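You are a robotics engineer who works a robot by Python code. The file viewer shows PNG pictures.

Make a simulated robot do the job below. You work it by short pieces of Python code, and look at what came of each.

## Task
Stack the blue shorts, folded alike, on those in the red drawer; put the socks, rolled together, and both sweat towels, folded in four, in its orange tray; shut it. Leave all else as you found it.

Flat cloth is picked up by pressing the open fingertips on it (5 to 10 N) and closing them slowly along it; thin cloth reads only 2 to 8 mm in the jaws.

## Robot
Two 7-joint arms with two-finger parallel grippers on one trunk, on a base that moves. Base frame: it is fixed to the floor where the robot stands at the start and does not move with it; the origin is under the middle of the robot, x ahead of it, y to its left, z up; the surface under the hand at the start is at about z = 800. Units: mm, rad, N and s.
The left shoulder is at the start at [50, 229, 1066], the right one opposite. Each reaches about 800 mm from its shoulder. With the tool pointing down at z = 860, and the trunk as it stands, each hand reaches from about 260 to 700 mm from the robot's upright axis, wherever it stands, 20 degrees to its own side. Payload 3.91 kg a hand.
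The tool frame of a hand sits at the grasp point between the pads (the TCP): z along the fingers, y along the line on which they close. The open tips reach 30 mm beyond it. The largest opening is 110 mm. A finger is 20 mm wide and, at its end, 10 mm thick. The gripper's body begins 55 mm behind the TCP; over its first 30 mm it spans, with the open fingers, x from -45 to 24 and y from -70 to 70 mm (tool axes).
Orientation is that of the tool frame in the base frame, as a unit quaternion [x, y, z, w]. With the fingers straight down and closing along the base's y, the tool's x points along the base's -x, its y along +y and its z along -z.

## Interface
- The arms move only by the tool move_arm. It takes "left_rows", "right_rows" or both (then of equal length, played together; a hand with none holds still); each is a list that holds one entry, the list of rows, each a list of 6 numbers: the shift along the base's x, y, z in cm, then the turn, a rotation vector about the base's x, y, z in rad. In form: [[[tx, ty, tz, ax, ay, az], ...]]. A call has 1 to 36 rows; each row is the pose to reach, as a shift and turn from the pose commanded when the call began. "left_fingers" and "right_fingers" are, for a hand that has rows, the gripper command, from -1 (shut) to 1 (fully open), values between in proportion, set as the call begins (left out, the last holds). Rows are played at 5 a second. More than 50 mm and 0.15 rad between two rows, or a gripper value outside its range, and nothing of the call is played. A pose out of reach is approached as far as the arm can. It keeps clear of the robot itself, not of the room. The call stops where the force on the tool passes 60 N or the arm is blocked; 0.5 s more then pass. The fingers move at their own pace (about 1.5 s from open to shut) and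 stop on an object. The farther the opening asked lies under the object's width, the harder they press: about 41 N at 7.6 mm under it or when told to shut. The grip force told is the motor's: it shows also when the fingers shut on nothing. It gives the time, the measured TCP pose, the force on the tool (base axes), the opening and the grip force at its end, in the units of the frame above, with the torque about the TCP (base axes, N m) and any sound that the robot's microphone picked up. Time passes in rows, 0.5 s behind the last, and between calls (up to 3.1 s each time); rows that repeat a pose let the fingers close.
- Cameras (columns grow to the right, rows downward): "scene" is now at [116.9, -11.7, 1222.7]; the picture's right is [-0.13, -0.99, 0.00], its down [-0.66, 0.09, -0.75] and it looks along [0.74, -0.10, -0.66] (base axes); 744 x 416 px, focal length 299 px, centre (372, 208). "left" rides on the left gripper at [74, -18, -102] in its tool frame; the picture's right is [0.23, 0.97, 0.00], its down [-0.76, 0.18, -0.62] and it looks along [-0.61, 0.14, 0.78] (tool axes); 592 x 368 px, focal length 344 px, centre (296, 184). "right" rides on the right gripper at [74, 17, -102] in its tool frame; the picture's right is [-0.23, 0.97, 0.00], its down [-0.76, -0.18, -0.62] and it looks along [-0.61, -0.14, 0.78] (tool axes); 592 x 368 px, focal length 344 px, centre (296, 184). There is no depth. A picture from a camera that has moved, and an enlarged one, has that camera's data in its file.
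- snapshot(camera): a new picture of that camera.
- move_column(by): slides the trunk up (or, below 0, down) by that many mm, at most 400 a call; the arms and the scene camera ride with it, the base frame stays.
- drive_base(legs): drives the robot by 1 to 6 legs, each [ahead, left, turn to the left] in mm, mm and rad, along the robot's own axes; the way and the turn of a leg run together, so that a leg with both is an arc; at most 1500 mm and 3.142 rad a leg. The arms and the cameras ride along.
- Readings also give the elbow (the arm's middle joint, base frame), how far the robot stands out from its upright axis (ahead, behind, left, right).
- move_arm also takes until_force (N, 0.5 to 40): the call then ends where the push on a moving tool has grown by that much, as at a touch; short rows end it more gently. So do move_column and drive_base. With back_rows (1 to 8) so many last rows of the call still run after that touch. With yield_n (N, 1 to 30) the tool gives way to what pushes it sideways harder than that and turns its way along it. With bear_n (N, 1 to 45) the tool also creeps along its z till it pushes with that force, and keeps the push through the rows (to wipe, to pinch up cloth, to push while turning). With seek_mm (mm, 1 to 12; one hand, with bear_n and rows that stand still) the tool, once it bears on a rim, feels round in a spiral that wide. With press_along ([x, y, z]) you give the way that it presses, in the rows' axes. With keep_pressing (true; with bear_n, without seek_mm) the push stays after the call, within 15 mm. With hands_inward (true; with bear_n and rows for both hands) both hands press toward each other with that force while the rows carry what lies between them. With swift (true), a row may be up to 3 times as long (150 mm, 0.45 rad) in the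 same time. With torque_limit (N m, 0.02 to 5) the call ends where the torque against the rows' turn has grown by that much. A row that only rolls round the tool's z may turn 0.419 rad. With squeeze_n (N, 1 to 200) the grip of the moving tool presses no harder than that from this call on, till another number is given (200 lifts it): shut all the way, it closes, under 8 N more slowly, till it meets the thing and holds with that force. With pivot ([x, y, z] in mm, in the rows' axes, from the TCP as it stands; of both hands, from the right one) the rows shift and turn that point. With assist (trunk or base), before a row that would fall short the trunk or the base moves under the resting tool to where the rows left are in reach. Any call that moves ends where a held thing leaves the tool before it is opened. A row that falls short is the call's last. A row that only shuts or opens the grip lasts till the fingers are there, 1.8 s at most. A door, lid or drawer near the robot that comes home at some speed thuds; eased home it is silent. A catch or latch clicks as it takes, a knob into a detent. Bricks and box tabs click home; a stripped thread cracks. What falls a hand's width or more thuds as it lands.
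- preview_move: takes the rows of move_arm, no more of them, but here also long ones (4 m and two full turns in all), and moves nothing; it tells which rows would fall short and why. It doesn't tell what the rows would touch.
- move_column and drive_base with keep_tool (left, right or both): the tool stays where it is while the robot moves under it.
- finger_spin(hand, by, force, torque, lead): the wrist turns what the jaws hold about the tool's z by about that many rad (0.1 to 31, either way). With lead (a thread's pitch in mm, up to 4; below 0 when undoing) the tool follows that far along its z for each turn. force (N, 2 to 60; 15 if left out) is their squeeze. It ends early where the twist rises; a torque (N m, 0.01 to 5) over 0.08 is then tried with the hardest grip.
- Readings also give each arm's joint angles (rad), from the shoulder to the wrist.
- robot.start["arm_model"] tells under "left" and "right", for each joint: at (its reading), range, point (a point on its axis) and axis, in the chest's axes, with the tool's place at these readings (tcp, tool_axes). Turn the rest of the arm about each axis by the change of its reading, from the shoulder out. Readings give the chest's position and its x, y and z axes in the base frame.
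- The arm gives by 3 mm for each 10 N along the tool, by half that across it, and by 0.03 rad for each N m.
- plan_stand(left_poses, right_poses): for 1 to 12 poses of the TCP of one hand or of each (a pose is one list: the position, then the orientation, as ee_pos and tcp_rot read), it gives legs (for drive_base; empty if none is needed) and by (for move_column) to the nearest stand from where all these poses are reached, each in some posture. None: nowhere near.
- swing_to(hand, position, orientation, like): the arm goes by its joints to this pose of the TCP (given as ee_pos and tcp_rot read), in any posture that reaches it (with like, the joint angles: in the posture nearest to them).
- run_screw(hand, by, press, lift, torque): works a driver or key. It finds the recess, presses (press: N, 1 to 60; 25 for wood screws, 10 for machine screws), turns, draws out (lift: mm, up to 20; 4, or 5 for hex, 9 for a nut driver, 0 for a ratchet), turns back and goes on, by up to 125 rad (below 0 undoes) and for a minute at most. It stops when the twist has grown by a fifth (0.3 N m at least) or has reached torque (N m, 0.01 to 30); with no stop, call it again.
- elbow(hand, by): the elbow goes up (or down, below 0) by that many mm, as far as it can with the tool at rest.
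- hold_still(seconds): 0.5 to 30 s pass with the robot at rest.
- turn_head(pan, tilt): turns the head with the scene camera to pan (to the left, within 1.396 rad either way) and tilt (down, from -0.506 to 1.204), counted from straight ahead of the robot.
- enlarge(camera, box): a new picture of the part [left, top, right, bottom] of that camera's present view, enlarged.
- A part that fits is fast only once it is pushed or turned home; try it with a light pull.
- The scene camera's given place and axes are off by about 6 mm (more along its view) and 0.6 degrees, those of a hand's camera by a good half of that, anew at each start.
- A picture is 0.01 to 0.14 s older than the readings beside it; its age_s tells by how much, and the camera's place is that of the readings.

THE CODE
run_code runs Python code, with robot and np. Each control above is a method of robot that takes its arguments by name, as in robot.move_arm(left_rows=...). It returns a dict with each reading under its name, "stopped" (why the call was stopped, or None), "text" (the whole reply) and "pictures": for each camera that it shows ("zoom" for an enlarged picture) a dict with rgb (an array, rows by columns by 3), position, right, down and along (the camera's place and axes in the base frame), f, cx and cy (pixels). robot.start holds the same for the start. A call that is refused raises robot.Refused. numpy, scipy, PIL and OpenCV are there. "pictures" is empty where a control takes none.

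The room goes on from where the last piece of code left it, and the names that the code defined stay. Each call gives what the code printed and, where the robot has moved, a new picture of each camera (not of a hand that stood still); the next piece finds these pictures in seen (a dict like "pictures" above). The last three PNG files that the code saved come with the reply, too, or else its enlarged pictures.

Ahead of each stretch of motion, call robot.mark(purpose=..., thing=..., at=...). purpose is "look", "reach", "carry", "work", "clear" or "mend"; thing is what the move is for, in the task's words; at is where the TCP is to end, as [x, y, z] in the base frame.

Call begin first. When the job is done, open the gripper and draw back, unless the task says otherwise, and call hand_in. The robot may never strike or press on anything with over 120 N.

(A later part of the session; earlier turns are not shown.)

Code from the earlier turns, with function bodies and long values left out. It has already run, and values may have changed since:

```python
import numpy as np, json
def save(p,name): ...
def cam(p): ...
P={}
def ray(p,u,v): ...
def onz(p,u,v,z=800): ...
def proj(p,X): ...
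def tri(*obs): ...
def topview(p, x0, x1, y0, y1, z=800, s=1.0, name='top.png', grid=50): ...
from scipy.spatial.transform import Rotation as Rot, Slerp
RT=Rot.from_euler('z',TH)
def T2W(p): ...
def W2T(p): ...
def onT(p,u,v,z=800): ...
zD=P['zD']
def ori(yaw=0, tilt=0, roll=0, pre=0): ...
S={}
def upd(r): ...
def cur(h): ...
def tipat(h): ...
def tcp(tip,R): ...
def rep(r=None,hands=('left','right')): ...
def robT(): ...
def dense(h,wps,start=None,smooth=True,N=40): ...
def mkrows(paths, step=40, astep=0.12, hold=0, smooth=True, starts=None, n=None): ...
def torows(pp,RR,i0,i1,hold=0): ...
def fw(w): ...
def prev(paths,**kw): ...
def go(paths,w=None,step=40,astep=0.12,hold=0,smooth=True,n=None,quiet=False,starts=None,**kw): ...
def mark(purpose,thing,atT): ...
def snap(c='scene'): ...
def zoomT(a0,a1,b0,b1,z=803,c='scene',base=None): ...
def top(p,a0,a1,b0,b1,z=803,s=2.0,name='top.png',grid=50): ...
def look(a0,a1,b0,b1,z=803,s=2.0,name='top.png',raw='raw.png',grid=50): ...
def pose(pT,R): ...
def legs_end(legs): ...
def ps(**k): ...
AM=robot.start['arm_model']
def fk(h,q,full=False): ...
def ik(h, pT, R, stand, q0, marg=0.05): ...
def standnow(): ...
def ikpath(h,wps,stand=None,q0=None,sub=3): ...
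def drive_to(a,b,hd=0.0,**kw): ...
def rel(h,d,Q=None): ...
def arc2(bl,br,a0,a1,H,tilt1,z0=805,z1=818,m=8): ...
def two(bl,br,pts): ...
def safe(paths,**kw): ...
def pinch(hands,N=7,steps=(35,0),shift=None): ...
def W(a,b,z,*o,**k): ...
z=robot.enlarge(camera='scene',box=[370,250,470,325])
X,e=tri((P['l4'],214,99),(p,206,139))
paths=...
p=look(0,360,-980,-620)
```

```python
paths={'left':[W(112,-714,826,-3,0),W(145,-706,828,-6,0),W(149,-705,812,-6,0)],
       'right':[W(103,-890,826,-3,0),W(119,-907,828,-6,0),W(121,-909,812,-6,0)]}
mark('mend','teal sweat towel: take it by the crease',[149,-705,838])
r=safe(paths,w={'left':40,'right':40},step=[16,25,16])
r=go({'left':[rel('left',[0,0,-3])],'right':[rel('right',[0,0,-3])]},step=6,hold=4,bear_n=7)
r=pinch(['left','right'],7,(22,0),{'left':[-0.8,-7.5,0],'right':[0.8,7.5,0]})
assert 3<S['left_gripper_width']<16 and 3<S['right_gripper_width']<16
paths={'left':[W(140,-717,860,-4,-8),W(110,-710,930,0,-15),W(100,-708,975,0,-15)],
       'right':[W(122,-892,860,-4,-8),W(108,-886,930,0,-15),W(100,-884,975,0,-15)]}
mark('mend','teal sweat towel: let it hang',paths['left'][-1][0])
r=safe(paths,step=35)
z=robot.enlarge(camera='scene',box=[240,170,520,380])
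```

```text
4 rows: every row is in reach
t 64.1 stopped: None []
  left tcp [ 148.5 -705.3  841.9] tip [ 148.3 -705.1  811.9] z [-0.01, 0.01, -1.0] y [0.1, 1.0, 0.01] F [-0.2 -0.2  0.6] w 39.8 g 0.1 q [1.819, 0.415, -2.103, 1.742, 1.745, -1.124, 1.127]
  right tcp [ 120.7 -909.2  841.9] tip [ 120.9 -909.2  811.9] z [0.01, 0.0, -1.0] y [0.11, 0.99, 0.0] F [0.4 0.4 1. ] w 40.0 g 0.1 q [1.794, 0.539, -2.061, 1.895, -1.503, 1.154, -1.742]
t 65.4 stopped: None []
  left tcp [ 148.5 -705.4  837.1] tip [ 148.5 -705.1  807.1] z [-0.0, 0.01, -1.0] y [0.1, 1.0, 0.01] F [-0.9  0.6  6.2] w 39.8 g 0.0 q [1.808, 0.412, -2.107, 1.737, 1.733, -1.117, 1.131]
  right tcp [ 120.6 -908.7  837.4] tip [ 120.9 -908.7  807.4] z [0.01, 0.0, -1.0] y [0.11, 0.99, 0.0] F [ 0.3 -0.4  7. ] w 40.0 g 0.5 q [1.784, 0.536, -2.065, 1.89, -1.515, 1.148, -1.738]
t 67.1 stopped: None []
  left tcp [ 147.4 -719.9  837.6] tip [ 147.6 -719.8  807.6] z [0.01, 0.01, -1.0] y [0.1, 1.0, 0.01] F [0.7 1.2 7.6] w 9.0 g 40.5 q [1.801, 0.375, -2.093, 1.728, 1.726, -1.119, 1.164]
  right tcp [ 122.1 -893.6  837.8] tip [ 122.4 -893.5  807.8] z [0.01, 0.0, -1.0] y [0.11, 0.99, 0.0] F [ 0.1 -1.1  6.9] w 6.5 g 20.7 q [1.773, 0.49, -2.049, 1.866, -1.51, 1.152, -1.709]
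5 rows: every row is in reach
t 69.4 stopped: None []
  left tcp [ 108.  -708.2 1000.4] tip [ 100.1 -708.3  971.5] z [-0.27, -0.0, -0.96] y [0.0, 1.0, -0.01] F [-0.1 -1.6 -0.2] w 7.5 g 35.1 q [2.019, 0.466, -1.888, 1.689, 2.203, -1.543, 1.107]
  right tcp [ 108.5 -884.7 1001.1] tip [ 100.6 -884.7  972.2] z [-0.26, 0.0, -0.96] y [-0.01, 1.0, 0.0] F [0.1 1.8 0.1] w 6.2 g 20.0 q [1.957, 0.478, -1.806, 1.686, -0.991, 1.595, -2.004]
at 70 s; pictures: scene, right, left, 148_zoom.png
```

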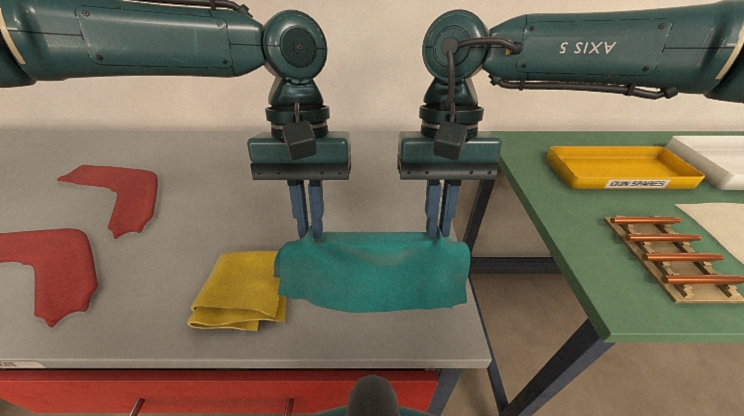

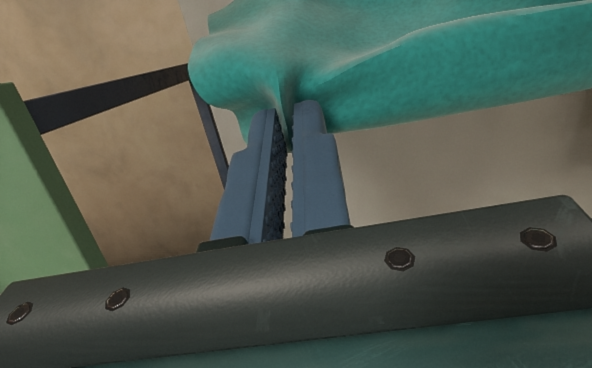

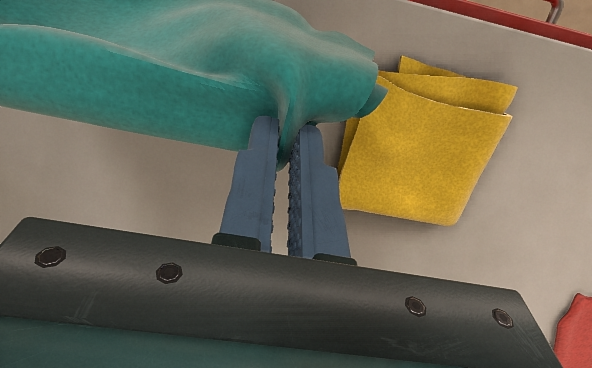

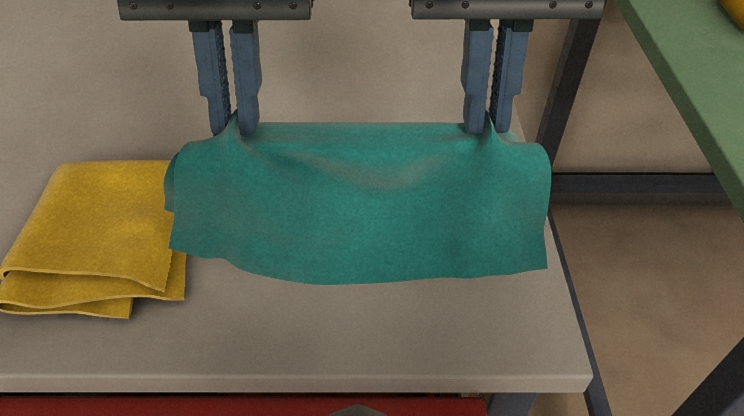

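```python
pts=[(112,938,-14),(135,892,-10),(165,843,-4),(188,812,0)]
paths={'left':[W(a+1,-714,z,0,t) for a,z,t in pts],'right':[W(a,-890,z,0,t) for a,z,t in pts]}
mark('mend','teal sweat towel: lay it down in half',paths['left'][-1][0])
r=safe(paths,step=24)
paths={'left':[W(189,-704,815),W(185,-690,870),W(170,-560,950)],'right':[W(188,-900,815),W(180,-900,870,-10),W(150,-860,905,-45)]}
mark('clear','teal sweat towel',paths['left'][-1][0])
r=safe(paths,w={'left':45,'right':55},step=[6,30,42],astep=0.14)
p=look(0,360,-980,-620)
```

```text
8 rows: every row is in reach
t 71.7 stopped: None []
  left tcp [ 189.  -713.5  843.4] tip [ 188.8 -713.6  813.4] z [-0.0, -0.0, -1.0] y [0.0, 1.0, -0.0] F [-1.3 -0.7  5.2] w 7.5 g 35.3 q [1.777, 0.354, -2.079, 1.55, 1.798, -1.148, 1.096]
  right tcp [ 186.9 -890.3  842.6] tip [ 186.9 -890.3  812.6] z [-0.0, -0.0, -1.0] y [0.0, 1.0, -0.0] F [-0.2  0.3  1.5] w 6.2 g 19.8 q [1.716, 0.414, -1.991, 1.576, -1.428, 1.213, -2.032]
8 rows: every row is in reach
t 73.9 stopped: None []
  left tcp [ 169.6 -560.3  978.1] tip [ 169.7 -560.3  948.1] z [0.0, 0.0, -1.0] y [-0.01, 1.0, 0.0] F [ 0.1 -0.2  0.1] w 45.5 g 0.2 q [2.094, 0.822, -2.054, 1.765, 1.897, -1.428, 0.84]
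  right tcp [ 151.  -860.   933.8] tip [ 151.  -860.   903.8] z [0.0, -0.0, -1.0] y [0.71, 0.71, 0.0] F [0.1 0.  0.1] w 54.8 g 0.0 q [1.934, 0.391, -1.948, 1.716, -1.265, 1.304, -1.14]
at 74 s; pictures: scene, right, left, raw.png, top.png
```

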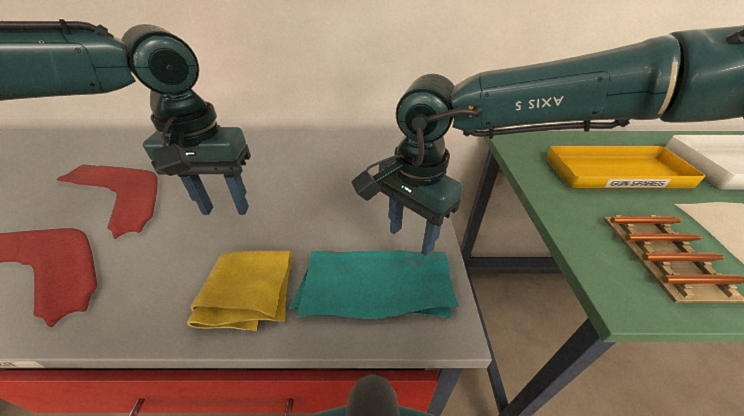

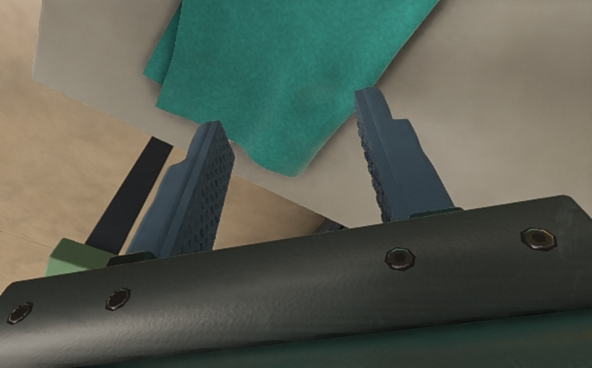

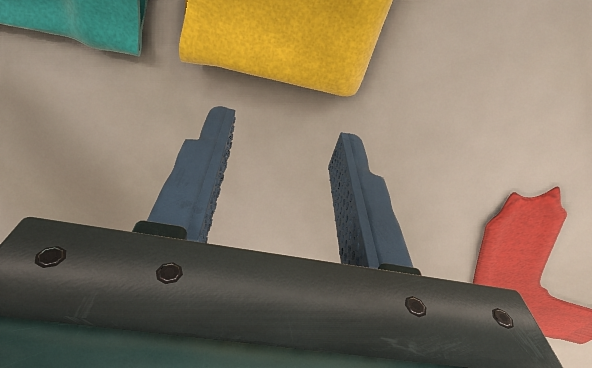

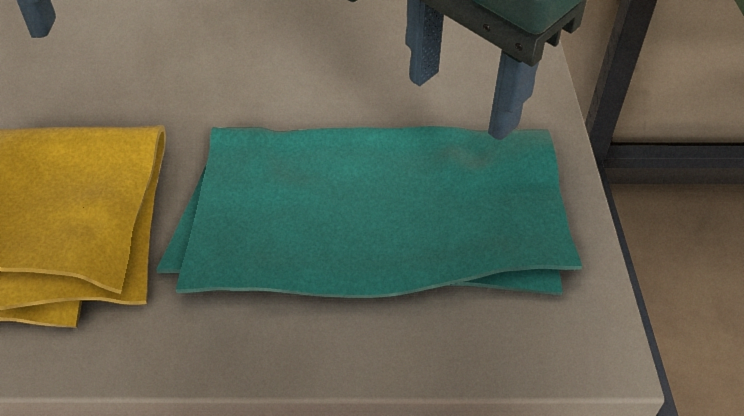

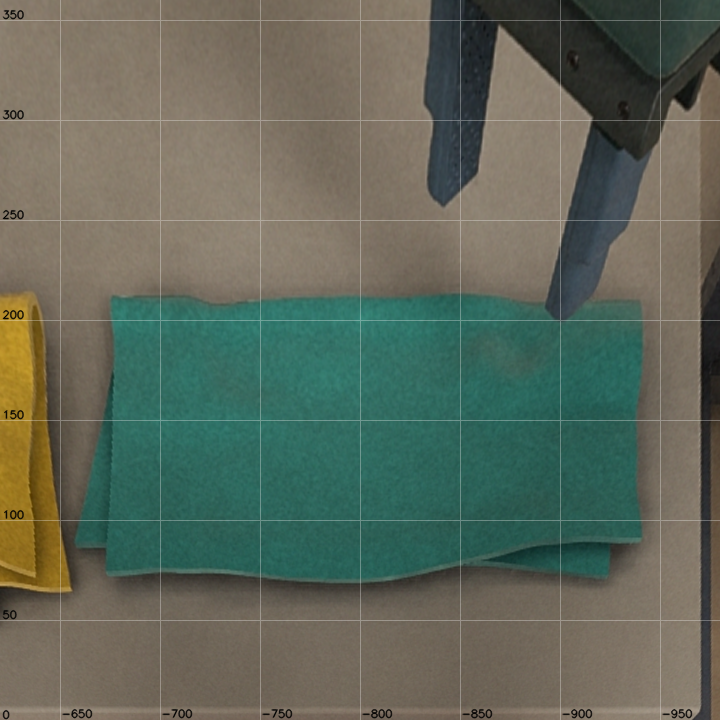

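```python
paths={'left':[W(150,-500,970),W(140,-460,980),W(140,-455,980)],
       'right':[W(143,-740,880,-78),W(142,-693,838,-90),W(142,-690,815,-90)]}
mark('reach','teal sweat towel, left end',[142,-690,838])
r=safe(paths,w={'right':70},step=[40,35,18],astep=0.14)
r=go({'right':[W(142,-690,809,-90)]},step=6,hold=5,bear_n=8)
mark('work','teal sweat towel: pinch the left end',[142,-690,838])
r=pinch(['right'],8,(35,0))
z=robot.enlarge(camera='right',box=[140,20,460,220])
```

```text
8 rows: every row is in reach
t 76.5 stopped: None []
  left tcp [ 140.3 -455.  1009.9] tip [ 140.3 -455.   979.9] z [0.0, 0.0, -1.0] y [-0.01, 1.0, 0.0] F [ 0.1 -0.3  0. ] w 45.5 g 0.0 q [2.227, 1.108, -2.08, 1.791, 1.861, -1.597, 0.621]
  right tcp [ 141.5 -690.2  845.3] tip [ 141.4 -690.2  815.3] z [-0.0, -0.0, -1.0] y [1.0, 0.0, -0.0] F [0.2 0.1 0.1] w 69.8 g 0.1 q [1.756, -0.169, -2.035, 1.265, -1.22, 1.169, -0.258]
t 78.1 stopped: None []
  right tcp [ 142.2 -689.7  837.4] tip [ 142.2 -689.6  807.4] z [-0.0, 0.0, -1.0] y [1.0, 0.0, -0.0] F [-0.8 -1.2  8.2] w 69.8 g 0.1 q [1.738, -0.176, -2.046, 1.253, -1.23, 1.157, -0.257]
t 81.1 stopped: None []
  right tcp [ 143.7 -689.9  839.9] tip [ 143.7 -689.7  809.9] z [0.0, 0.01, -1.0] y [1.0, -0.01, 0.0] F [ 2.1 -0.1  8.7] w 10.0 g 38.2 q [1.742, -0.173, -2.04, 1.255, -1.232, 1.159, -0.25]
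at 81 s; pictures: scene, right, left, 162_zoom.png
```

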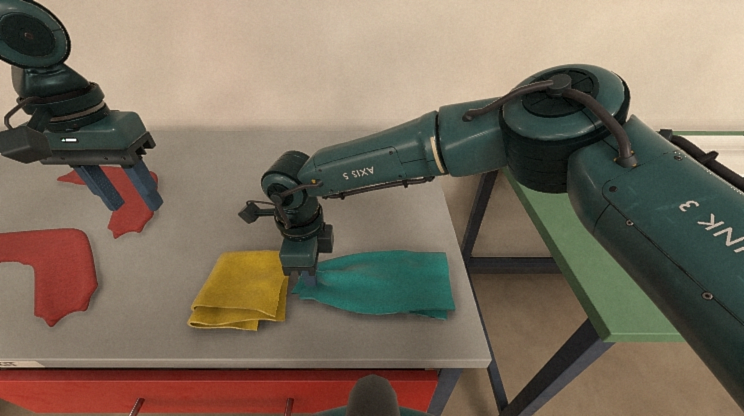

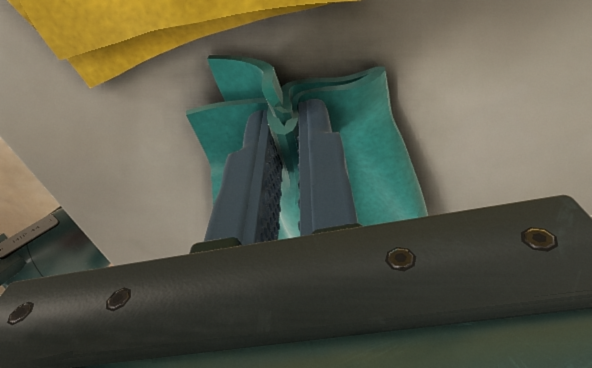

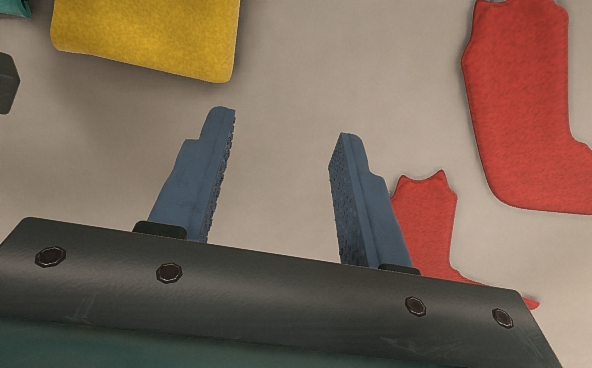

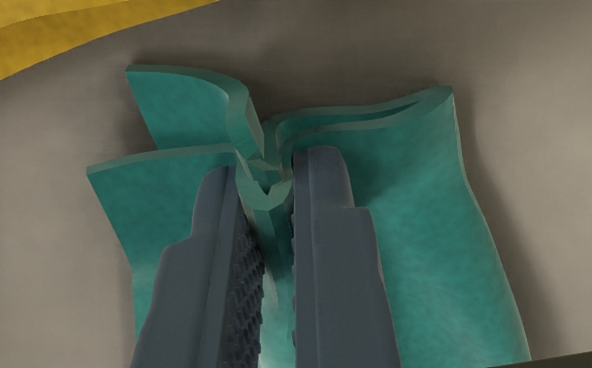

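```python
print(onT(seen['scene'],607,335),onT(seen['scene'],485,132))
fold=[(-704,842,-8),(-738,882,-24),(-784,903,-45),(-826,898,-66),(-856,882,-81),(-870,867,-88)]
paths={'right':[W(142,b,z,-90,t) for b,z,t in fold]}
mark('work','teal sweat towel: second fold',paths['right'][-1][0])
r=safe(paths,step=26,astep=0.13)
p=look(0,260,-990,-710,s=2.5)
```

```text
[   43.2 -1162.4   800. ] [  719.8 -1164.1   800. ]
13 rows: every row is in reach
t 84.2 stopped: None []
  right tcp [ 140.3 -899.8  863.8] tip [ 140.3 -869.8  862.6] z [-0.0, 1.0, -0.04] y [1.0, 0.0, 0.0] F [-0.2  0.5 -0.2] w 8.8 g 33.7 q [0.764, 0.894, -1.187, 1.6, -0.349, 0.915, -1.862]
at 84 s; pictures: scene, right, raw.png, top.png
```

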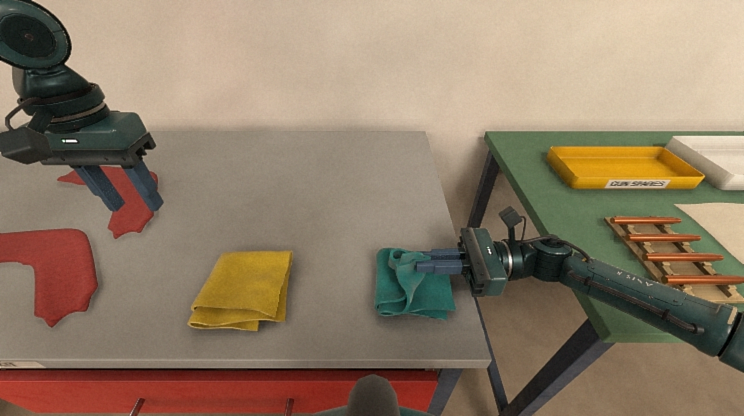

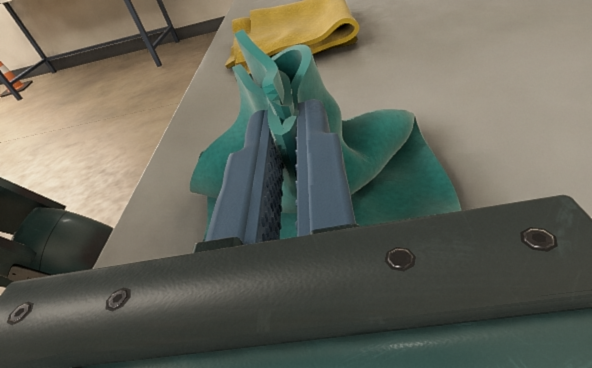

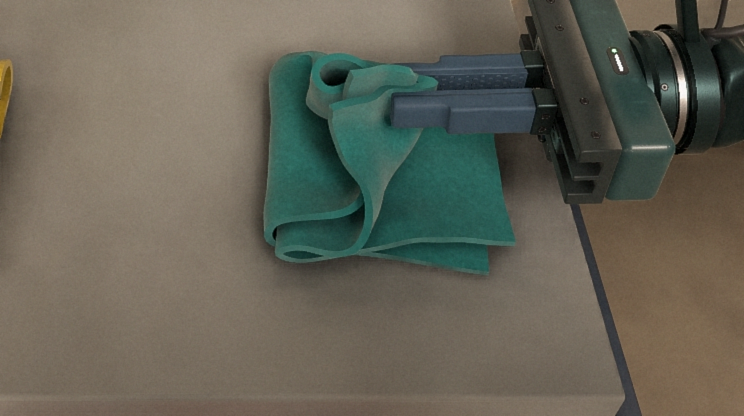

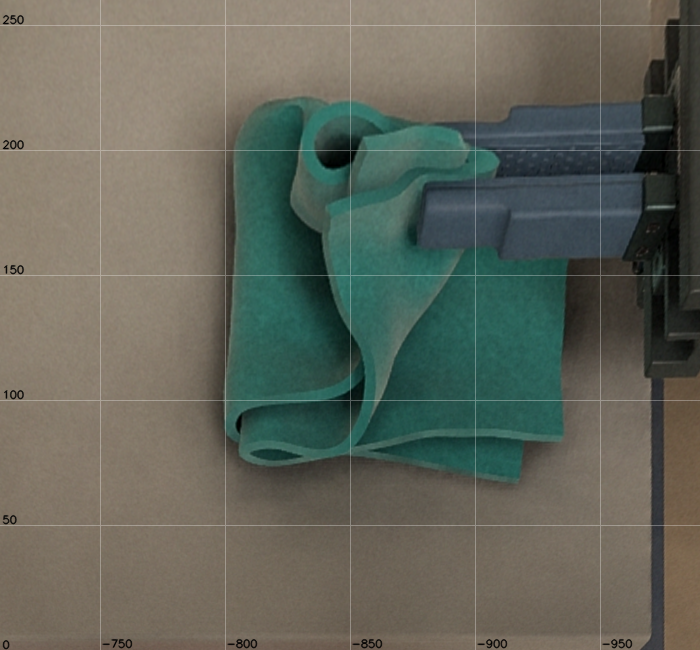

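```python
r=safe({'right':[W(141,-885,859,-90,-88)]},step=15,quiet=True)
paths={'right':[W(141,-898,860,-90,-87),W(141,-950,882,-90,-78),W(135,-975,945,-90,-42)]}
mark('clear','teal sweat towel',paths['right'][-1][0])
r=safe(paths,w={'right':60},step=[13,30,40],astep=0.14)
p=look(0,260,-990,-710,s=2.5)
```

```text
2 rows: every row is in reach
8 rows: every row is in reach
t 87.0 stopped: None []
  right tcp [ 134.8 -995.4  967.3] tip [ 135.  -975.4  944.9] z [0.01, 0.67, -0.75] y [1.0, -0.01, 0.0] F [-0.2  0.3 -0.3] w 60.5 g 0.1 q [1.398, 1.162, -1.332, 1.883, -1.042, 1.197, -0.934]
at 87 s; pictures: scene, right, raw.png, top.png
```

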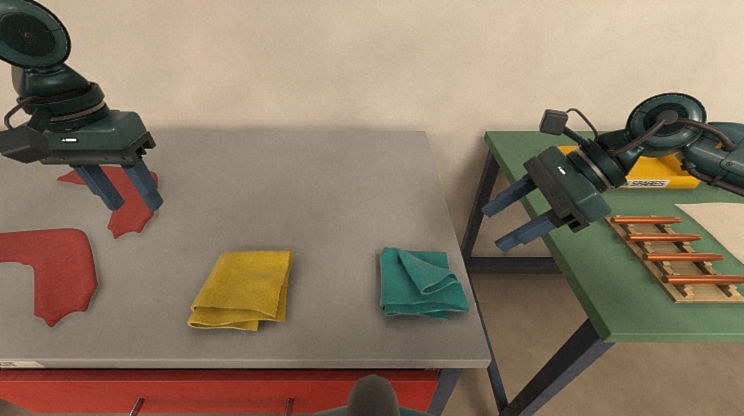

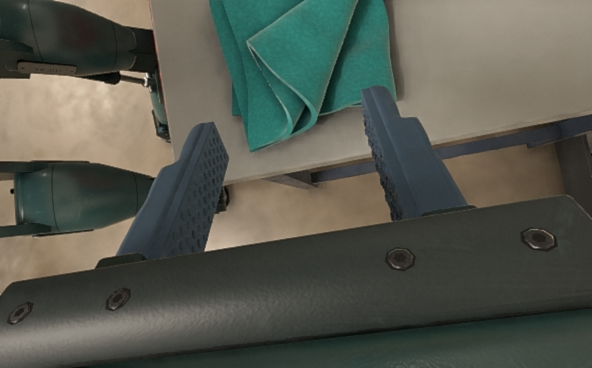

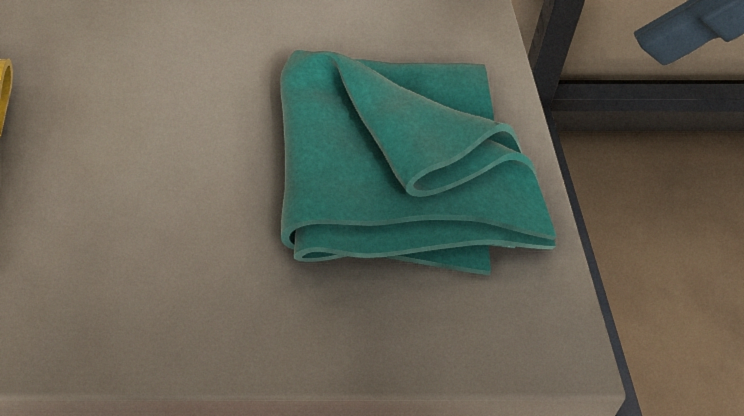

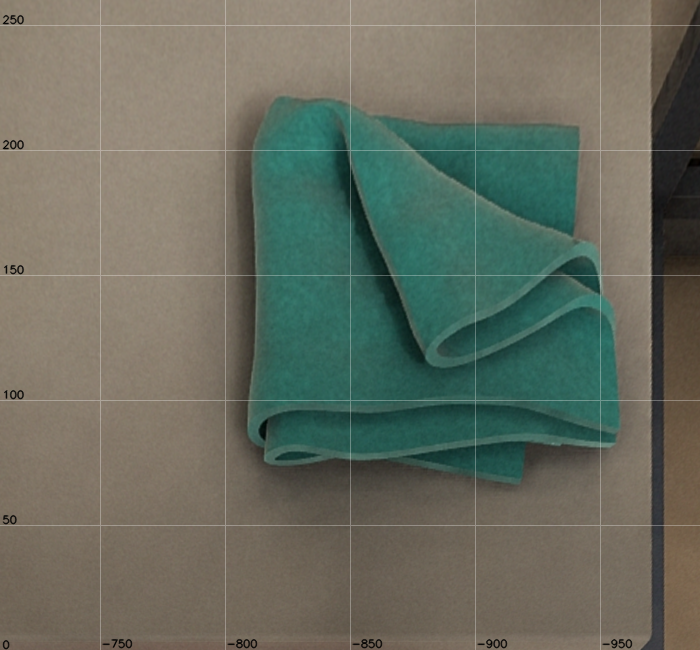

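```python
Rh=ori(0,50,0,-90)
print(Rh.as_matrix())
st=(-740,-306,0,1100)
ikpath('right',[W(-310,-503,945,-90,-42),W(-150,-535,790,0,45,0,-90),W(-38,-535,673,0,50,0,-90),W(-240,-535,673,0,50,0,-90),W(-440,-535,673,0,50,0,-90)],st)
z=robot.enlarge(camera='scene',box=[100,365,330,416]); zz=z['pictures']['zoom']
```

```text
[[-0.   0.6  0.8]
 [ 1.   0.   0. ]
 [-0.   0.8 -0.6]]
right [-310. -523.  967.] err 0.0 0.000 [1.39, 1.19, -1.32, 1.86, -1.01, 1.23, -0.99] elbow [-559. -816. 1081.]
right [-171. -535.  811.] err 0.0 0.000 [1.14, 0.87, -1.51, 1.78, -2.65, 0.99, -0.33] elbow [-494. -759. 1012.]
right [ -61. -535.  692.] err 0.0 0.000 [1.02, 0.46, -1.53, 0.94, -2.8, 0.51, -0.34] elbow [-446. -656.  951.]
right [-263. -535.  692.] err 14.4 0.208 [1.57, 0.53, -2.52, 1.82, -2.81, 0.96, 0.59] elbow [-416. -681. 1084.]
right [-463. -535.  692.] err 38.3 0.359 [1.33, 0.41, -2.52, 2.27, -2.81, 1.7, 0.88] elbow [-413. -648. 1016.]
at 87 s; pictures: 176_zoom.png
```

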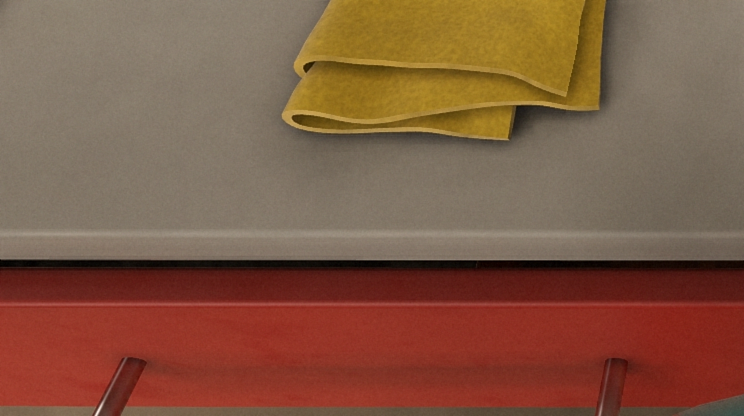

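```python
def ikq(h,wps,stand,q0=None,sub=3):
    q=np.array(q0 if q0 is not None else S[h+'_joint angles']); last=None; worst=0; Q=[]
    rg=np.array(AM[h]['range']); mg=9
    for p,R_ in wps:
        seq=[(p,R_)]
        if last is not None:
            sl=Slerp([0,1],Rot.concatenate([last[1],R_]))
            seq=[(np.array(last[0])*(1-s_)+np.array(p)*s_,sl(s_)) for s_ in np.arange(1,sub+1)/sub]
        for pp,RR in seq:
            q,ep,er=ik(h,pp,RR,stand,q); worst=max(worst,ep+100*er); mg=min(mg,(q-rg[:,0]).min(),(rg[:,1]-q).min())
        Q.append(q); last=(p,R_)
    return worst,mg,Q
for tl in (38,50):
  for zc in (1100,1000):
    for b in (-306,-400,-480):
      for a in (-700,-760):
        st=(a,b,0,zc)
        wps=[(np.array([a+430,b-197,zc-133]),ori(-90,-42)),W(-130,-535,780,0,tl,0,-90),W(-40,-535,672,0,tl,0,-90),W(-240,-535,672,0,tl,0,-90),W(-420,-535,672,0,tl,0,-90)]
        wo,mg,Q=ikq('right',wps,st,sub=2); print(tl,st,'%.1f %.2f'%(wo,mg),np.round(Q[-1],2).tolist())
```

```text
38 (-700, -306, 0, 1100) 53.2 0.05 [1.41, 0.6, -2.52, 2.35, -2.81, 1.45, 0.69]
38 (-760, -306, 0, 1100) 38.6 0.05 [1.51, 0.69, -2.52, 2.24, -2.81, 1.21, 0.56]
38 (-700, -400, 0, 1100) 21.7 0.05 [1.33, 0.22, -2.52, 2.28, -2.81, 1.61, 0.96]
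38 (-760, -400, 0, 1100) 14.4 0.05 [1.45, 0.29, -2.52, 2.19, -2.81, 1.4, 0.87]
38 (-700, -480, 0, 1100) 0.0 0.05 [1.24, 0.06, -2.42, 2.16, -2.81, 1.66, 0.95]
38 (-760, -480, 0, 1100) 5.9 0.05 [1.29, 0.18, -2.33, 2.07, -2.81, 1.5, 0.78]
38 (-700, -306, 0, 1000) 75.0 0.05 [1.57, 0.69, -2.52, 2.46, -2.81, 1.45, 0.63]
38 (-760, -306, 0, 1000) 28.8 0.05 [1.15, 1.18, -1.85, 2.46, -2.81, 1.25, 0.01]
38 (-700, -400, 0, 1000) 36.6 0.05 [1.34, 0.37, -2.3, 2.46, -2.81, 1.81, 0.76]
38 (-760, -400, 0, 1000) 3.0 0.05 [1.45, 0.6, -2.23, 2.46, -2.81, 1.56, 0.55]
38 (-700, -480, 0, 1000) 0.0 0.05 [1.13, 0.28, -2.01, 2.43, -2.81, 1.95, 0.57]
38 (-760, -480, 0, 1000) 0.0 0.07 [1.14, 0.41, -1.88, 2.32, -2.79, 1.79, 0.37]
50 (-700, -306, 0, 1100) 77.8 0.05 [1.28, 0.38, -2.52, 2.29, -2.81, 1.79, 0.92]
50 (-760, -306, 0, 1100) 66.6 0.05 [1.42, 0.47, -2.52, 2.21, -2.81, 1.53, 0.79]
50 (-700, -400, 0, 1100) 41.1 0.05 [1.23, 0.1, -2.52, 2.21, -2.81, 1.86, 1.04]
50 (-760, -400, 0, 1100) 35.2 0.05 [1.36, 0.16, -2.52, 2.13, -2.81, 1.65, 0.97]
50 (-700, -480, 0, 1100) 11.1 0.05 [1.2, -0.1, -2.52, 2.08, -2.81, 1.86, 1.08]
50 (-760, -480, 0, 1100) 7.7 0.05 [1.32, -0.04, -2.52, 2.02, -2.81, 1.66, 1.04]
50 (-700, -306, 0, 1000) 76.5 0.05 [1.4, 0.36, -2.52, 2.46, -2.81, 1.96, 0.97]
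50 (-760, -306, 0, 1000) 53.4 0.05 [1.66, 0.6, -2.52, 2.46, -2.81, 1.56, 0.72]
50 (-700, -400, 0, 1000) 27.2 0.05 [1.42, 0.1, -2.52, 2.46, -2.81, 1.96, 1.1]
50 (-760, -400, 0, 1000) 13.0 0.05 [1.61, 0.22, -2.52, 2.45, -2.81, 1.72, 1.01]
50 (-700, -480, 0, 1000) 0.0 0.05 [1.45, -0.13, -2.4, 2.39, -2.63, 1.96, 1.17]
50 (-760, -480, 0, 1000) 0.0 0.05 [1.42, 0.14, -2.28, 2.31, -2.81, 1.83, 0.83]
at 87 s; pictures: none, as the robot has not moved
```

```python
for tl in (45,60):
  for zc in (1100,):
    for b in (-600,-680,-760):
      for a in (-700,-750):
        st=(a,b,0,zc)
        wps=[(np.array([a+435,b+343,zc-90]),ori()),W(-130,-535,780,0,tl,0,-90),W(-40,-535,672,0,tl,0,-90),W(-240,-535,672,0,tl,0,-90),W(-420,-535,672,0,tl,0,-90)]
        wo,mg,Q=ikq('left',wps,st,sub=2); print(tl,st,'%.1f %.2f'%(wo,mg),np.round(Q[2],2).tolist(),np.round(Q[-1],2).tolist())
```

```text
45 (-700, -600, 0, 1100) 0.0 0.14 [1.37, 0.06, -2.3, 1.0, 0.66, -0.66, 0.25] [1.12, 0.13, -2.42, 2.15, 0.13, -1.81, 0.88]
45 (-750, -600, 0, 1100) 0.0 0.25 [1.26, -0.06, -2.24, 0.58, 0.94, -0.5, -0.14] [1.15, 0.24, -2.32, 2.09, 0.11, -1.67, 0.73]
45 (-700, -680, 0, 1100) 0.0 0.12 [1.39, 0.27, -2.28, 1.13, 0.52, -0.6, 0.27] [1.06, 0.5, -2.45, 2.27, -0.18, -1.72, 0.73]
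45 (-750, -680, 0, 1100) 0.0 0.22 [1.32, 0.15, -2.27, 0.78, 0.81, -0.44, -0.02] [1.12, 0.57, -2.34, 2.21, -0.12, -1.56, 0.63]
45 (-700, -760, 0, 1100) 0.0 0.15 [1.38, 0.46, -2.25, 1.18, 0.44, -0.51, 0.22] [1.01, 0.92, -2.42, 2.31, -0.45, -1.46, 0.58]
45 (-750, -760, 0, 1100) 0.0 0.26 [1.34, 0.31, -2.29, 0.84, 0.76, -0.34, -0.03] [1.06, 0.95, -2.3, 2.25, -0.33, -1.32, 0.51]
60 (-700, -600, 0, 1100) 0.0 0.05 [1.31, 0.03, -2.41, 1.02, 0.21, -0.82, 0.71] [0.79, 0.27, -2.29, 2.01, -0.4, -1.96, 0.59]
60 (-750, -600, 0, 1100) 0.0 0.07 [1.22, -0.06, -2.38, 0.66, 0.29, -0.6, 0.58] [1.1, 0.08, -2.5, 1.98, -0.03, -1.89, 0.91]
60 (-700, -680, 0, 1100) 0.0 0.05 [1.32, 0.25, -2.36, 1.15, 0.03, -0.79, 0.74] [0.93, 0.42, -2.52, 2.13, -0.44, -1.94, 0.77]
60 (-750, -680, 0, 1100) 0.0 0.06 [1.25, 0.16, -2.32, 0.84, 0.08, -0.59, 0.66] [1.06, 0.42, -2.5, 2.09, -0.34, -1.8, 0.8]
60 (-700, -760, 0, 1100) 0.0 0.05 [1.3, 0.46, -2.29, 1.2, -0.15, -0.7, 0.75] [0.91, 0.79, -2.52, 2.17, -0.72, -1.72, 0.72]
60 (-750, -760, 0, 1100) 0.0 0.11 [1.24, 0.35, -2.22, 0.9, -0.11, -0.51, 0.7] [1.0, 0.81, -2.45, 2.13, -0.63, -1.58, 0.71]
at 87 s; pictures: none, as the robot has not moved
```

```python
P['s6']=snap(); P['z6']=zz
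mark('reach','red drawer handle',[-305,-317,1010])
r=drive_to(-740,-660,0); rep(r)
p=zoomT(-70,0,-900,-160,z=700); P['z7']=p
```

```text
leg [-442.9  134.7    0. ] -> (array([-742.2, -662.2]), np.float64(0.0033625504257494276)) None [480.0, 300.0, 570.0, 570.0]
t 89.6 stopped: None []
  left tcp [-308.4 -319.1 1010.6] tip [-308.4 -319.2  980.6] z [0.0, -0.0, -1.0] y [-0.0, 1.0, -0.0] F [-0.1  0.1  0. ] w 45.5 g 0.1 q [2.225, 1.108, -2.08, 1.791, 1.861, -1.599, 0.613]
  right tcp [-310.6 -859.6  968. ] tip [-310.4 -839.5  945.7] z [0.0, 0.67, -0.74] y [1.0, -0.0, 0.0] F [-0.3  0.5  0. ] w 60.5 g 0.0 q [1.396, 1.164, -1.332, 1.885, -1.04, 1.194, -0.937]
at 90 s; pictures: scene, right, left, 180_zoom.png
```

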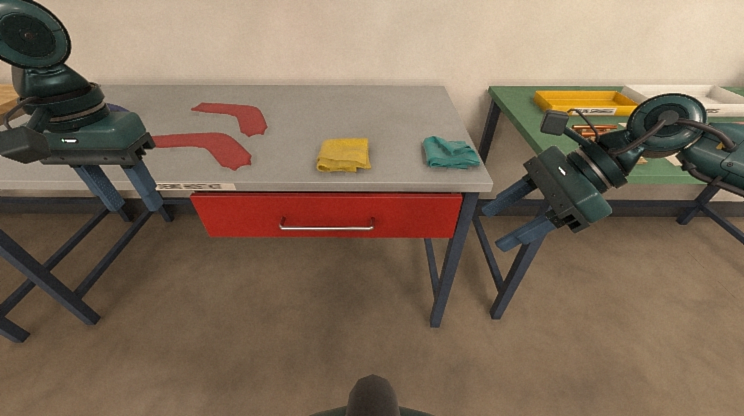

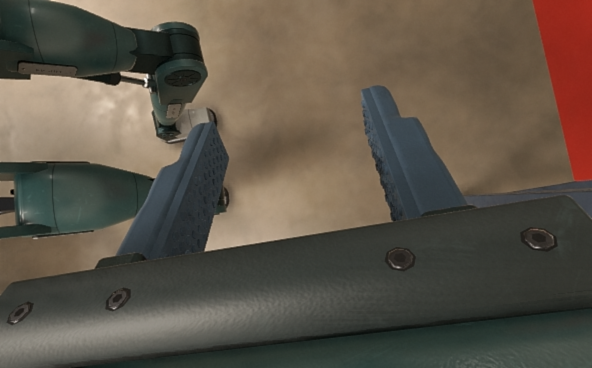

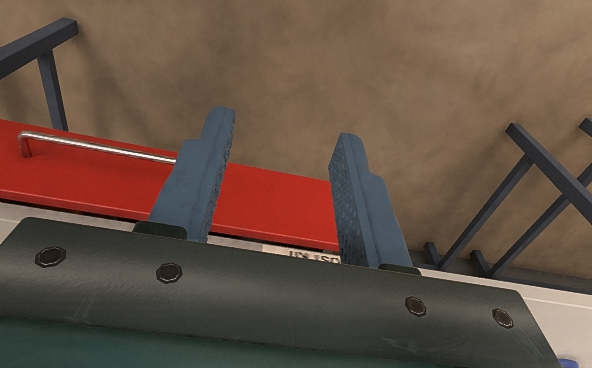

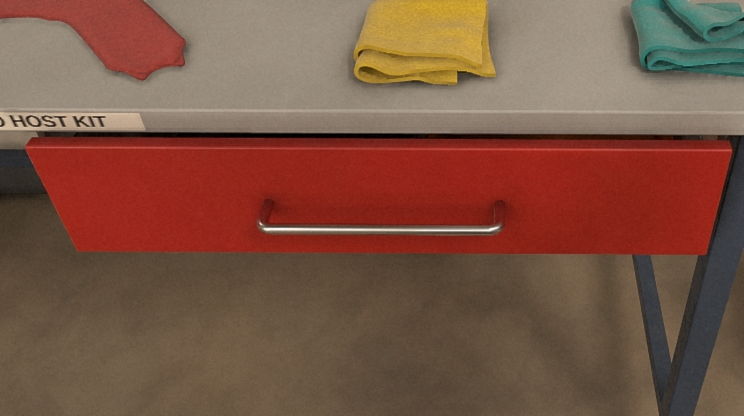

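```python
z7=P['z7'];P['l7']=seen['left']
for n,o in dict(baseL=[(z7,268,204),(zD,294,223),(P['z6'],134,361)],baseR=[(z7,500,205),(zD,576,222),(P['z6'],617,361),(P['l7'],27,154)],
  barL=[(z7,263,227),(zD,306,260)],barR=[(z7,497,229),(zD,592,259),(P['l7'],23,135)],topL=[(z7,26,146),(zD,41,170)]).items():
    X,e=tri(*o); print(n,W2T(X),e)
def onA(p,u,v,a):
    o,d=ray(p,u,v); o=W2T(o); d=RT.inv().apply(d); return o+d*(a-o[0])/d[0]
for uv in [(26,146),(732,150),(77,250),(707,254)]: print(onA(z7,*uv,-16))
```

```text
baseL [ -13.1 -410.   684.3] [array([-0.2, -1.1]), array([-1. , -1.4]), array([0.7, 5.3])]
baseR [ -13.1 -660.5  684.2] [array([-0.2, -1. ]), array([-1.1, -0.8]), array([1.7, 5.4]), array([0.3, 0.4])]
barL [ -50.6 -413.1  683.8] [array([-0.3,  0.8]), array([ 0.5, -0.9])]
barR [ -51.2 -657.4  685.7] [array([-0.4, -1. ]), array([-1.1, -1. ]), array([-0.6, -1.4])]
topL [  -8.8 -174.8  756.8] [array([-0.6,  1.2]), array([ 0.6, -1.6])]
[ -16.  -181.6  764.2]
[ -16.  -894.3  763. ]
[ -16.  -178.9  612. ]
[ -16.  -896.4  610.5]
at 90 s; pictures: none, as the robot has not moved
```

```python
Rh=ori(0,50,0,-90); zh=Rh.apply([0,0,1]); bar=np.array([-51,-535,685.])
tipg=bar+16*zh
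paths={'left':[W(-210,-470,830,0,32,0,-60),(tcp(tipg-95*zh,Rh),Rh),(tcp(tipg-42*zh,Rh),Rh)]}
mark('reach','red drawer handle',tcp(tipg,Rh))
r=safe(paths,w={'left':38},step=[42,40,25],astep=0.14)
pl=snap('left'); P['l8']=pl
for b in (-500,-535,-570): print(proj(pl,T2W([-51,b,685])))
```

```text
15 rows: every row is in reach
t 93.6 stopped: None []
  left tcp [ -92.7 -534.   720.4] tip [ -69.7 -534.   701.2] z [0.77, 0.0, -0.64] y [0.64, 0.0, 0.77] F [-0.2 -0.6  0.2] w 38.5 g 0.1 q [1.372, 0.291, -2.166, 1.178, 0.398, -0.705, 0.276]
[312.5  39.7]
[294.5 111.2]
[280.5 167. ]
at 94 s; pictures: scene, left
```

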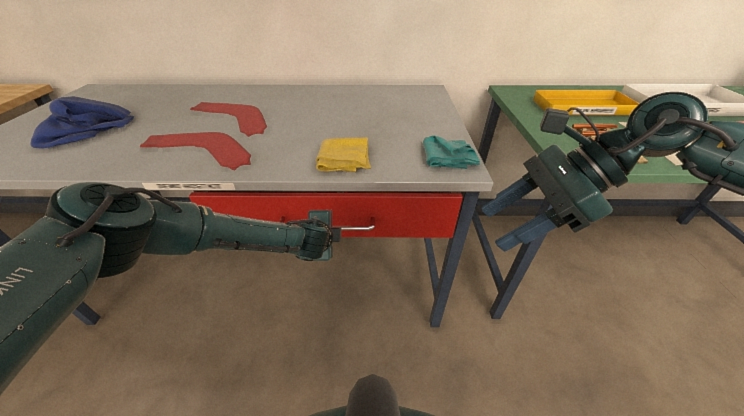

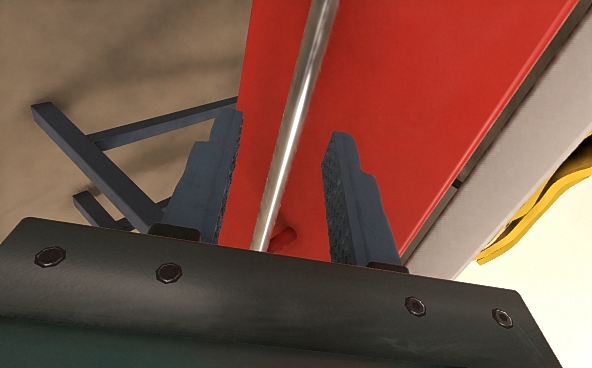

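```python
yh=Rh.apply([0,1,0]); tipg=bar+16*zh+4*yh
r=go({'left':[(tcp(tipg,Rh),Rh)]},step=15,until_force=8)
r=go({'left':[rel('left',[0,0,0])]},w={'left':0},n=1,hold=2)
z=robot.enlarge(camera='left',box=[170,40,420,220])
```

```text
t 95.7 stopped: None []
  left tcp [ -60.1 -535.6  697.3] tip [ -37.1 -535.5  678.1] z [0.77, 0.0, -0.64] y [0.64, -0.0, 0.77] F [-0.2 -0.6  0.3] w 38.5 g 0.0 q [1.265, 0.183, -2.117, 0.873, 0.459, -0.562, 0.152]
t 96.8 stopped: None []
  left tcp [ -59.3 -535.4  698.4] tip [ -36.2 -535.4  679.1] z [0.77, 0.0, -0.64] y [0.64, -0.01, 0.77] F [ 2.5 -1.2  2. ] w 11.8 g 41.2 q [1.269, 0.183, -2.119, 0.871, 0.469, -0.557, 0.141]
at 97 s; pictures: scene, left, 188_zoom.png
```

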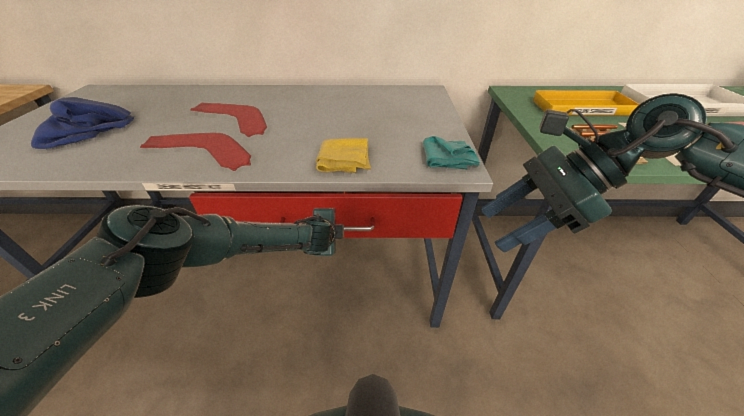

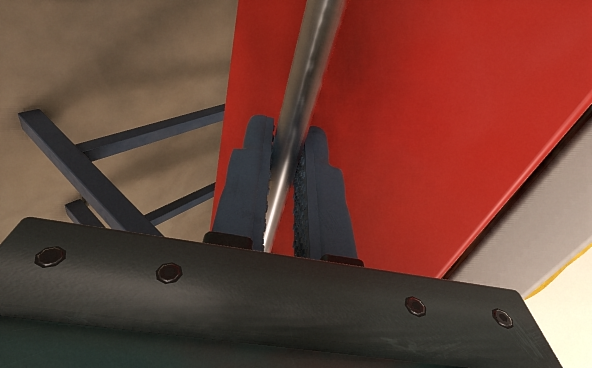

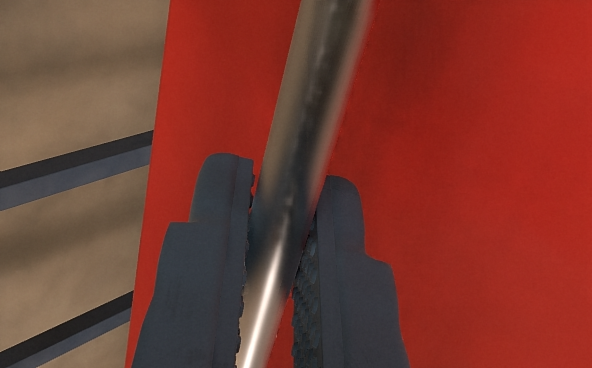

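```python
p0,Q0=cur('left'); PULL0=p0.copy()
mark('work','red drawer: pull open',p0+[-250,0,0])
r=safe({'left':[(p0+[-15,0,0],Q0),(p0+[-250,0,0],Q0)]},step=[8,18],yield_n=10)
print(r['text'])
p=zoomT(-300,20,-900,-160,z=680)
```

```text
15 rows: every row is in reach
t 100.3 stopped: None []
  left tcp [-310.4 -538.5  697.8] tip [-287.4 -538.6  678.6] z [0.77, -0.0, -0.64] y [0.64, -0.01, 0.77] F [ 0.3 -7.8  0.2] w 11.8 g 40.9 q [1.133, 0.565, -2.1, 1.929, -0.045, -1.307, 0.445]
clock: 100.3
left_ee_pos: [22.7, -471.3, 697.8]
left_tcp_rot: [0.7, 0.575, 0.27, 0.326]
left_contact_force: [-1.2, -7.7, 0.2]
left_wrist_torque: [0.18, -0.28, -0.03]
left_gripper_width: 11.8
left_grip_force: 40.9
left_joint angles: [1.133, 0.565, -2.1, 1.929, -0.045, -1.307, 0.445]
left_elbow: [-67.0, -192.9, 977.1]
right_ee_pos: [-36.0, -788.0, 967.5]
right_tcp_rot: [0.719, 0.595, 0.277, -0.229]
right_contact_force: [-0.2, 0.2, -0.2]
right_wrist_torque: [-0.04, 0.01, 0.01]
right_gripper_width: 60.5
right_grip_force: 0.1
right_joint angles: [1.395, 1.162, -1.332, 1.885, -1.038, 1.194, -0.939]
right_elbow: [-327.9, -1046.0, 1081.2]
left joints allow a turn about the tool's z of: [3.84, -4.014]
trunk travel left (down, up): [-320.0, 183.0]
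robot x, y, heading: [-423.6, -516.0, -0.179]
stands out: [480.0, 300.0, 450.0, 570.0]
chest position: [-422.3, -514.1, 1100.7]
chest axes: [[0.9833, -0.1822, 0.0001], [0.1822, 0.9833, 0.0005], [-0.0002, -0.0005, 1.0]]
head pan, tilt: [0.002, 0.721]
at 100 s; pictures: scene, left, 193_zoom.png
```

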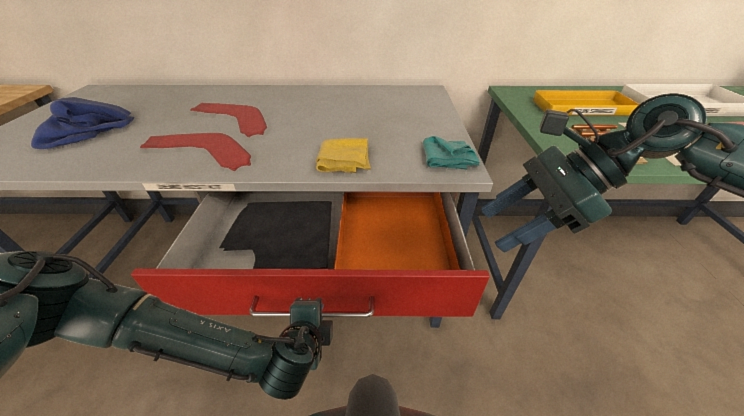

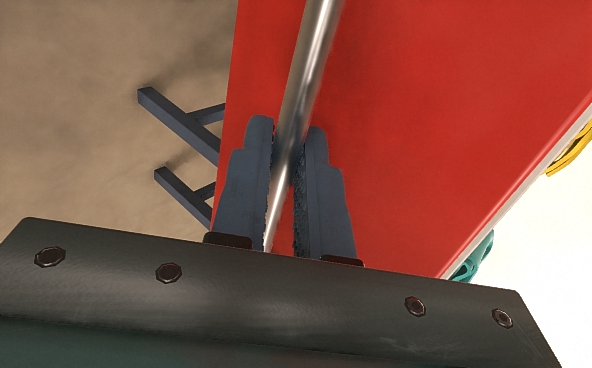

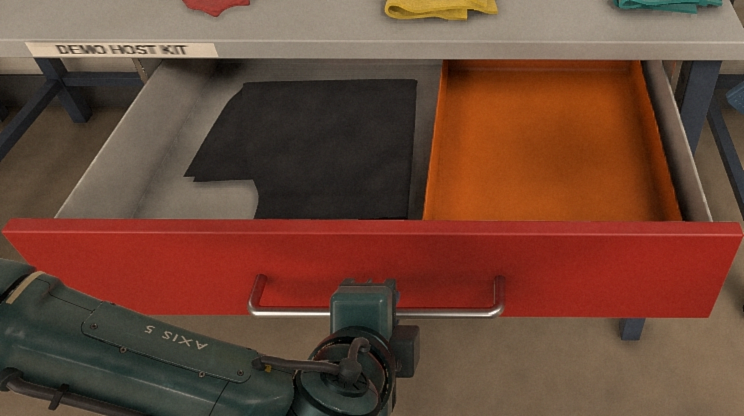

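```python
P['z9']=p
p2=zoomT(-230,200,-560,-200,z=628); P['z9b']=p2
def bright(p,g=0.5):
    q=dict(p); q['rgb']=(255*(p['rgb']/255.)**g).astype('u1'); return q
save(bright(p2),'raw.png')
top(bright(p),-300,250,-920,-150,z=628,s=1.5)
```

```text
at 100 s; pictures: raw.png, top.png
```

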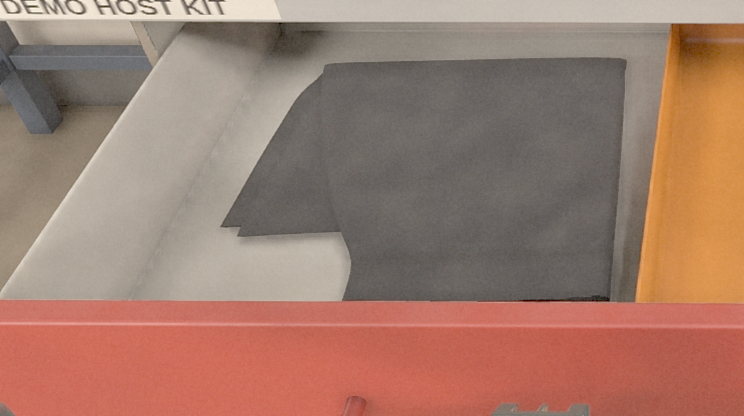

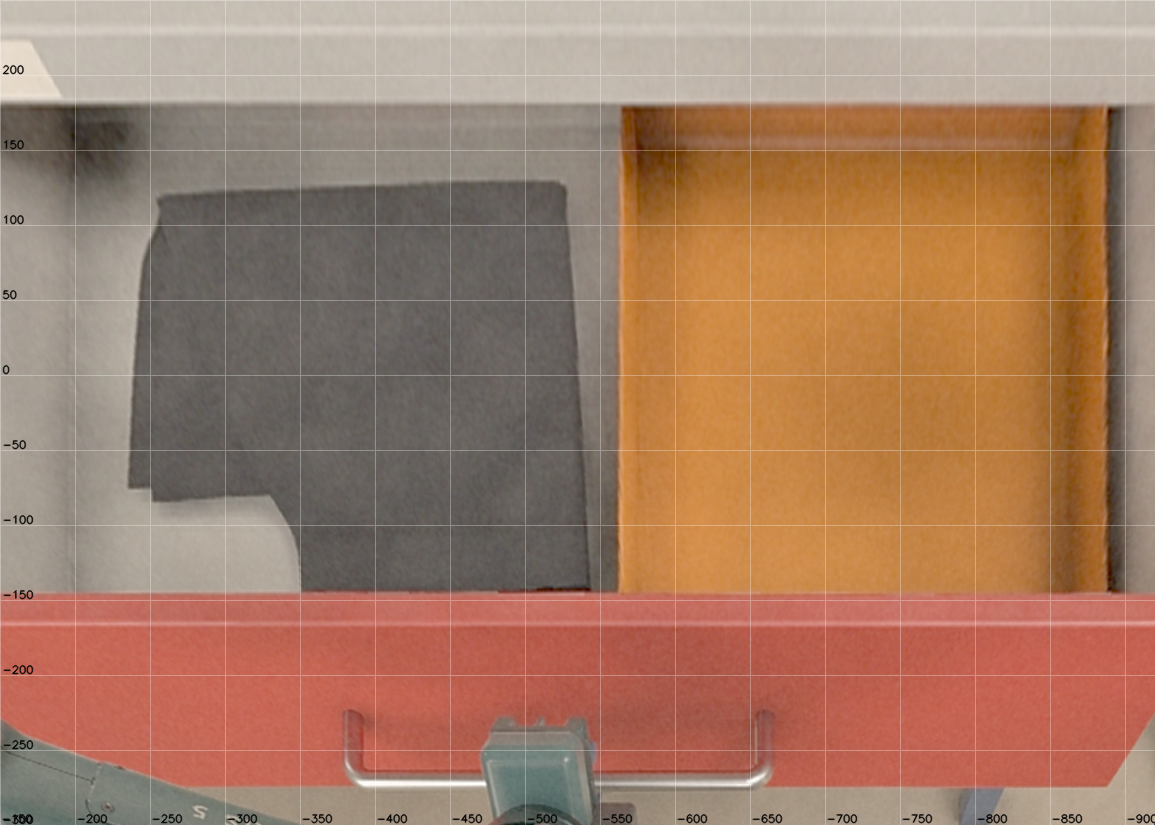

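```python
p0,Q0=cur('left')
mark('work','red drawer: pull open',p0+[-125,-2,0])
r=safe({'left':[(p0+[-125,-2.5,0],Q0)]},step=10,until_force=12)
print('pulled',PULL0[0]-cur('left')[0][0])
```

```text
13 rows: every row is in reach
t 105.7 stopped: None []
  left tcp [-433.5 -539.9  697.6] tip [-410.5 -540.1  678.4] z [0.77, -0.01, -0.64] y [0.64, -0.01, 0.77] F [ 2.8 -4.9  0.4] w 11.8 g 40.8 q [0.923, 0.585, -2.171, 2.171, -0.279, -1.637, 0.482]
pulled 374.2141708326406
at 106 s; pictures: scene, left
```

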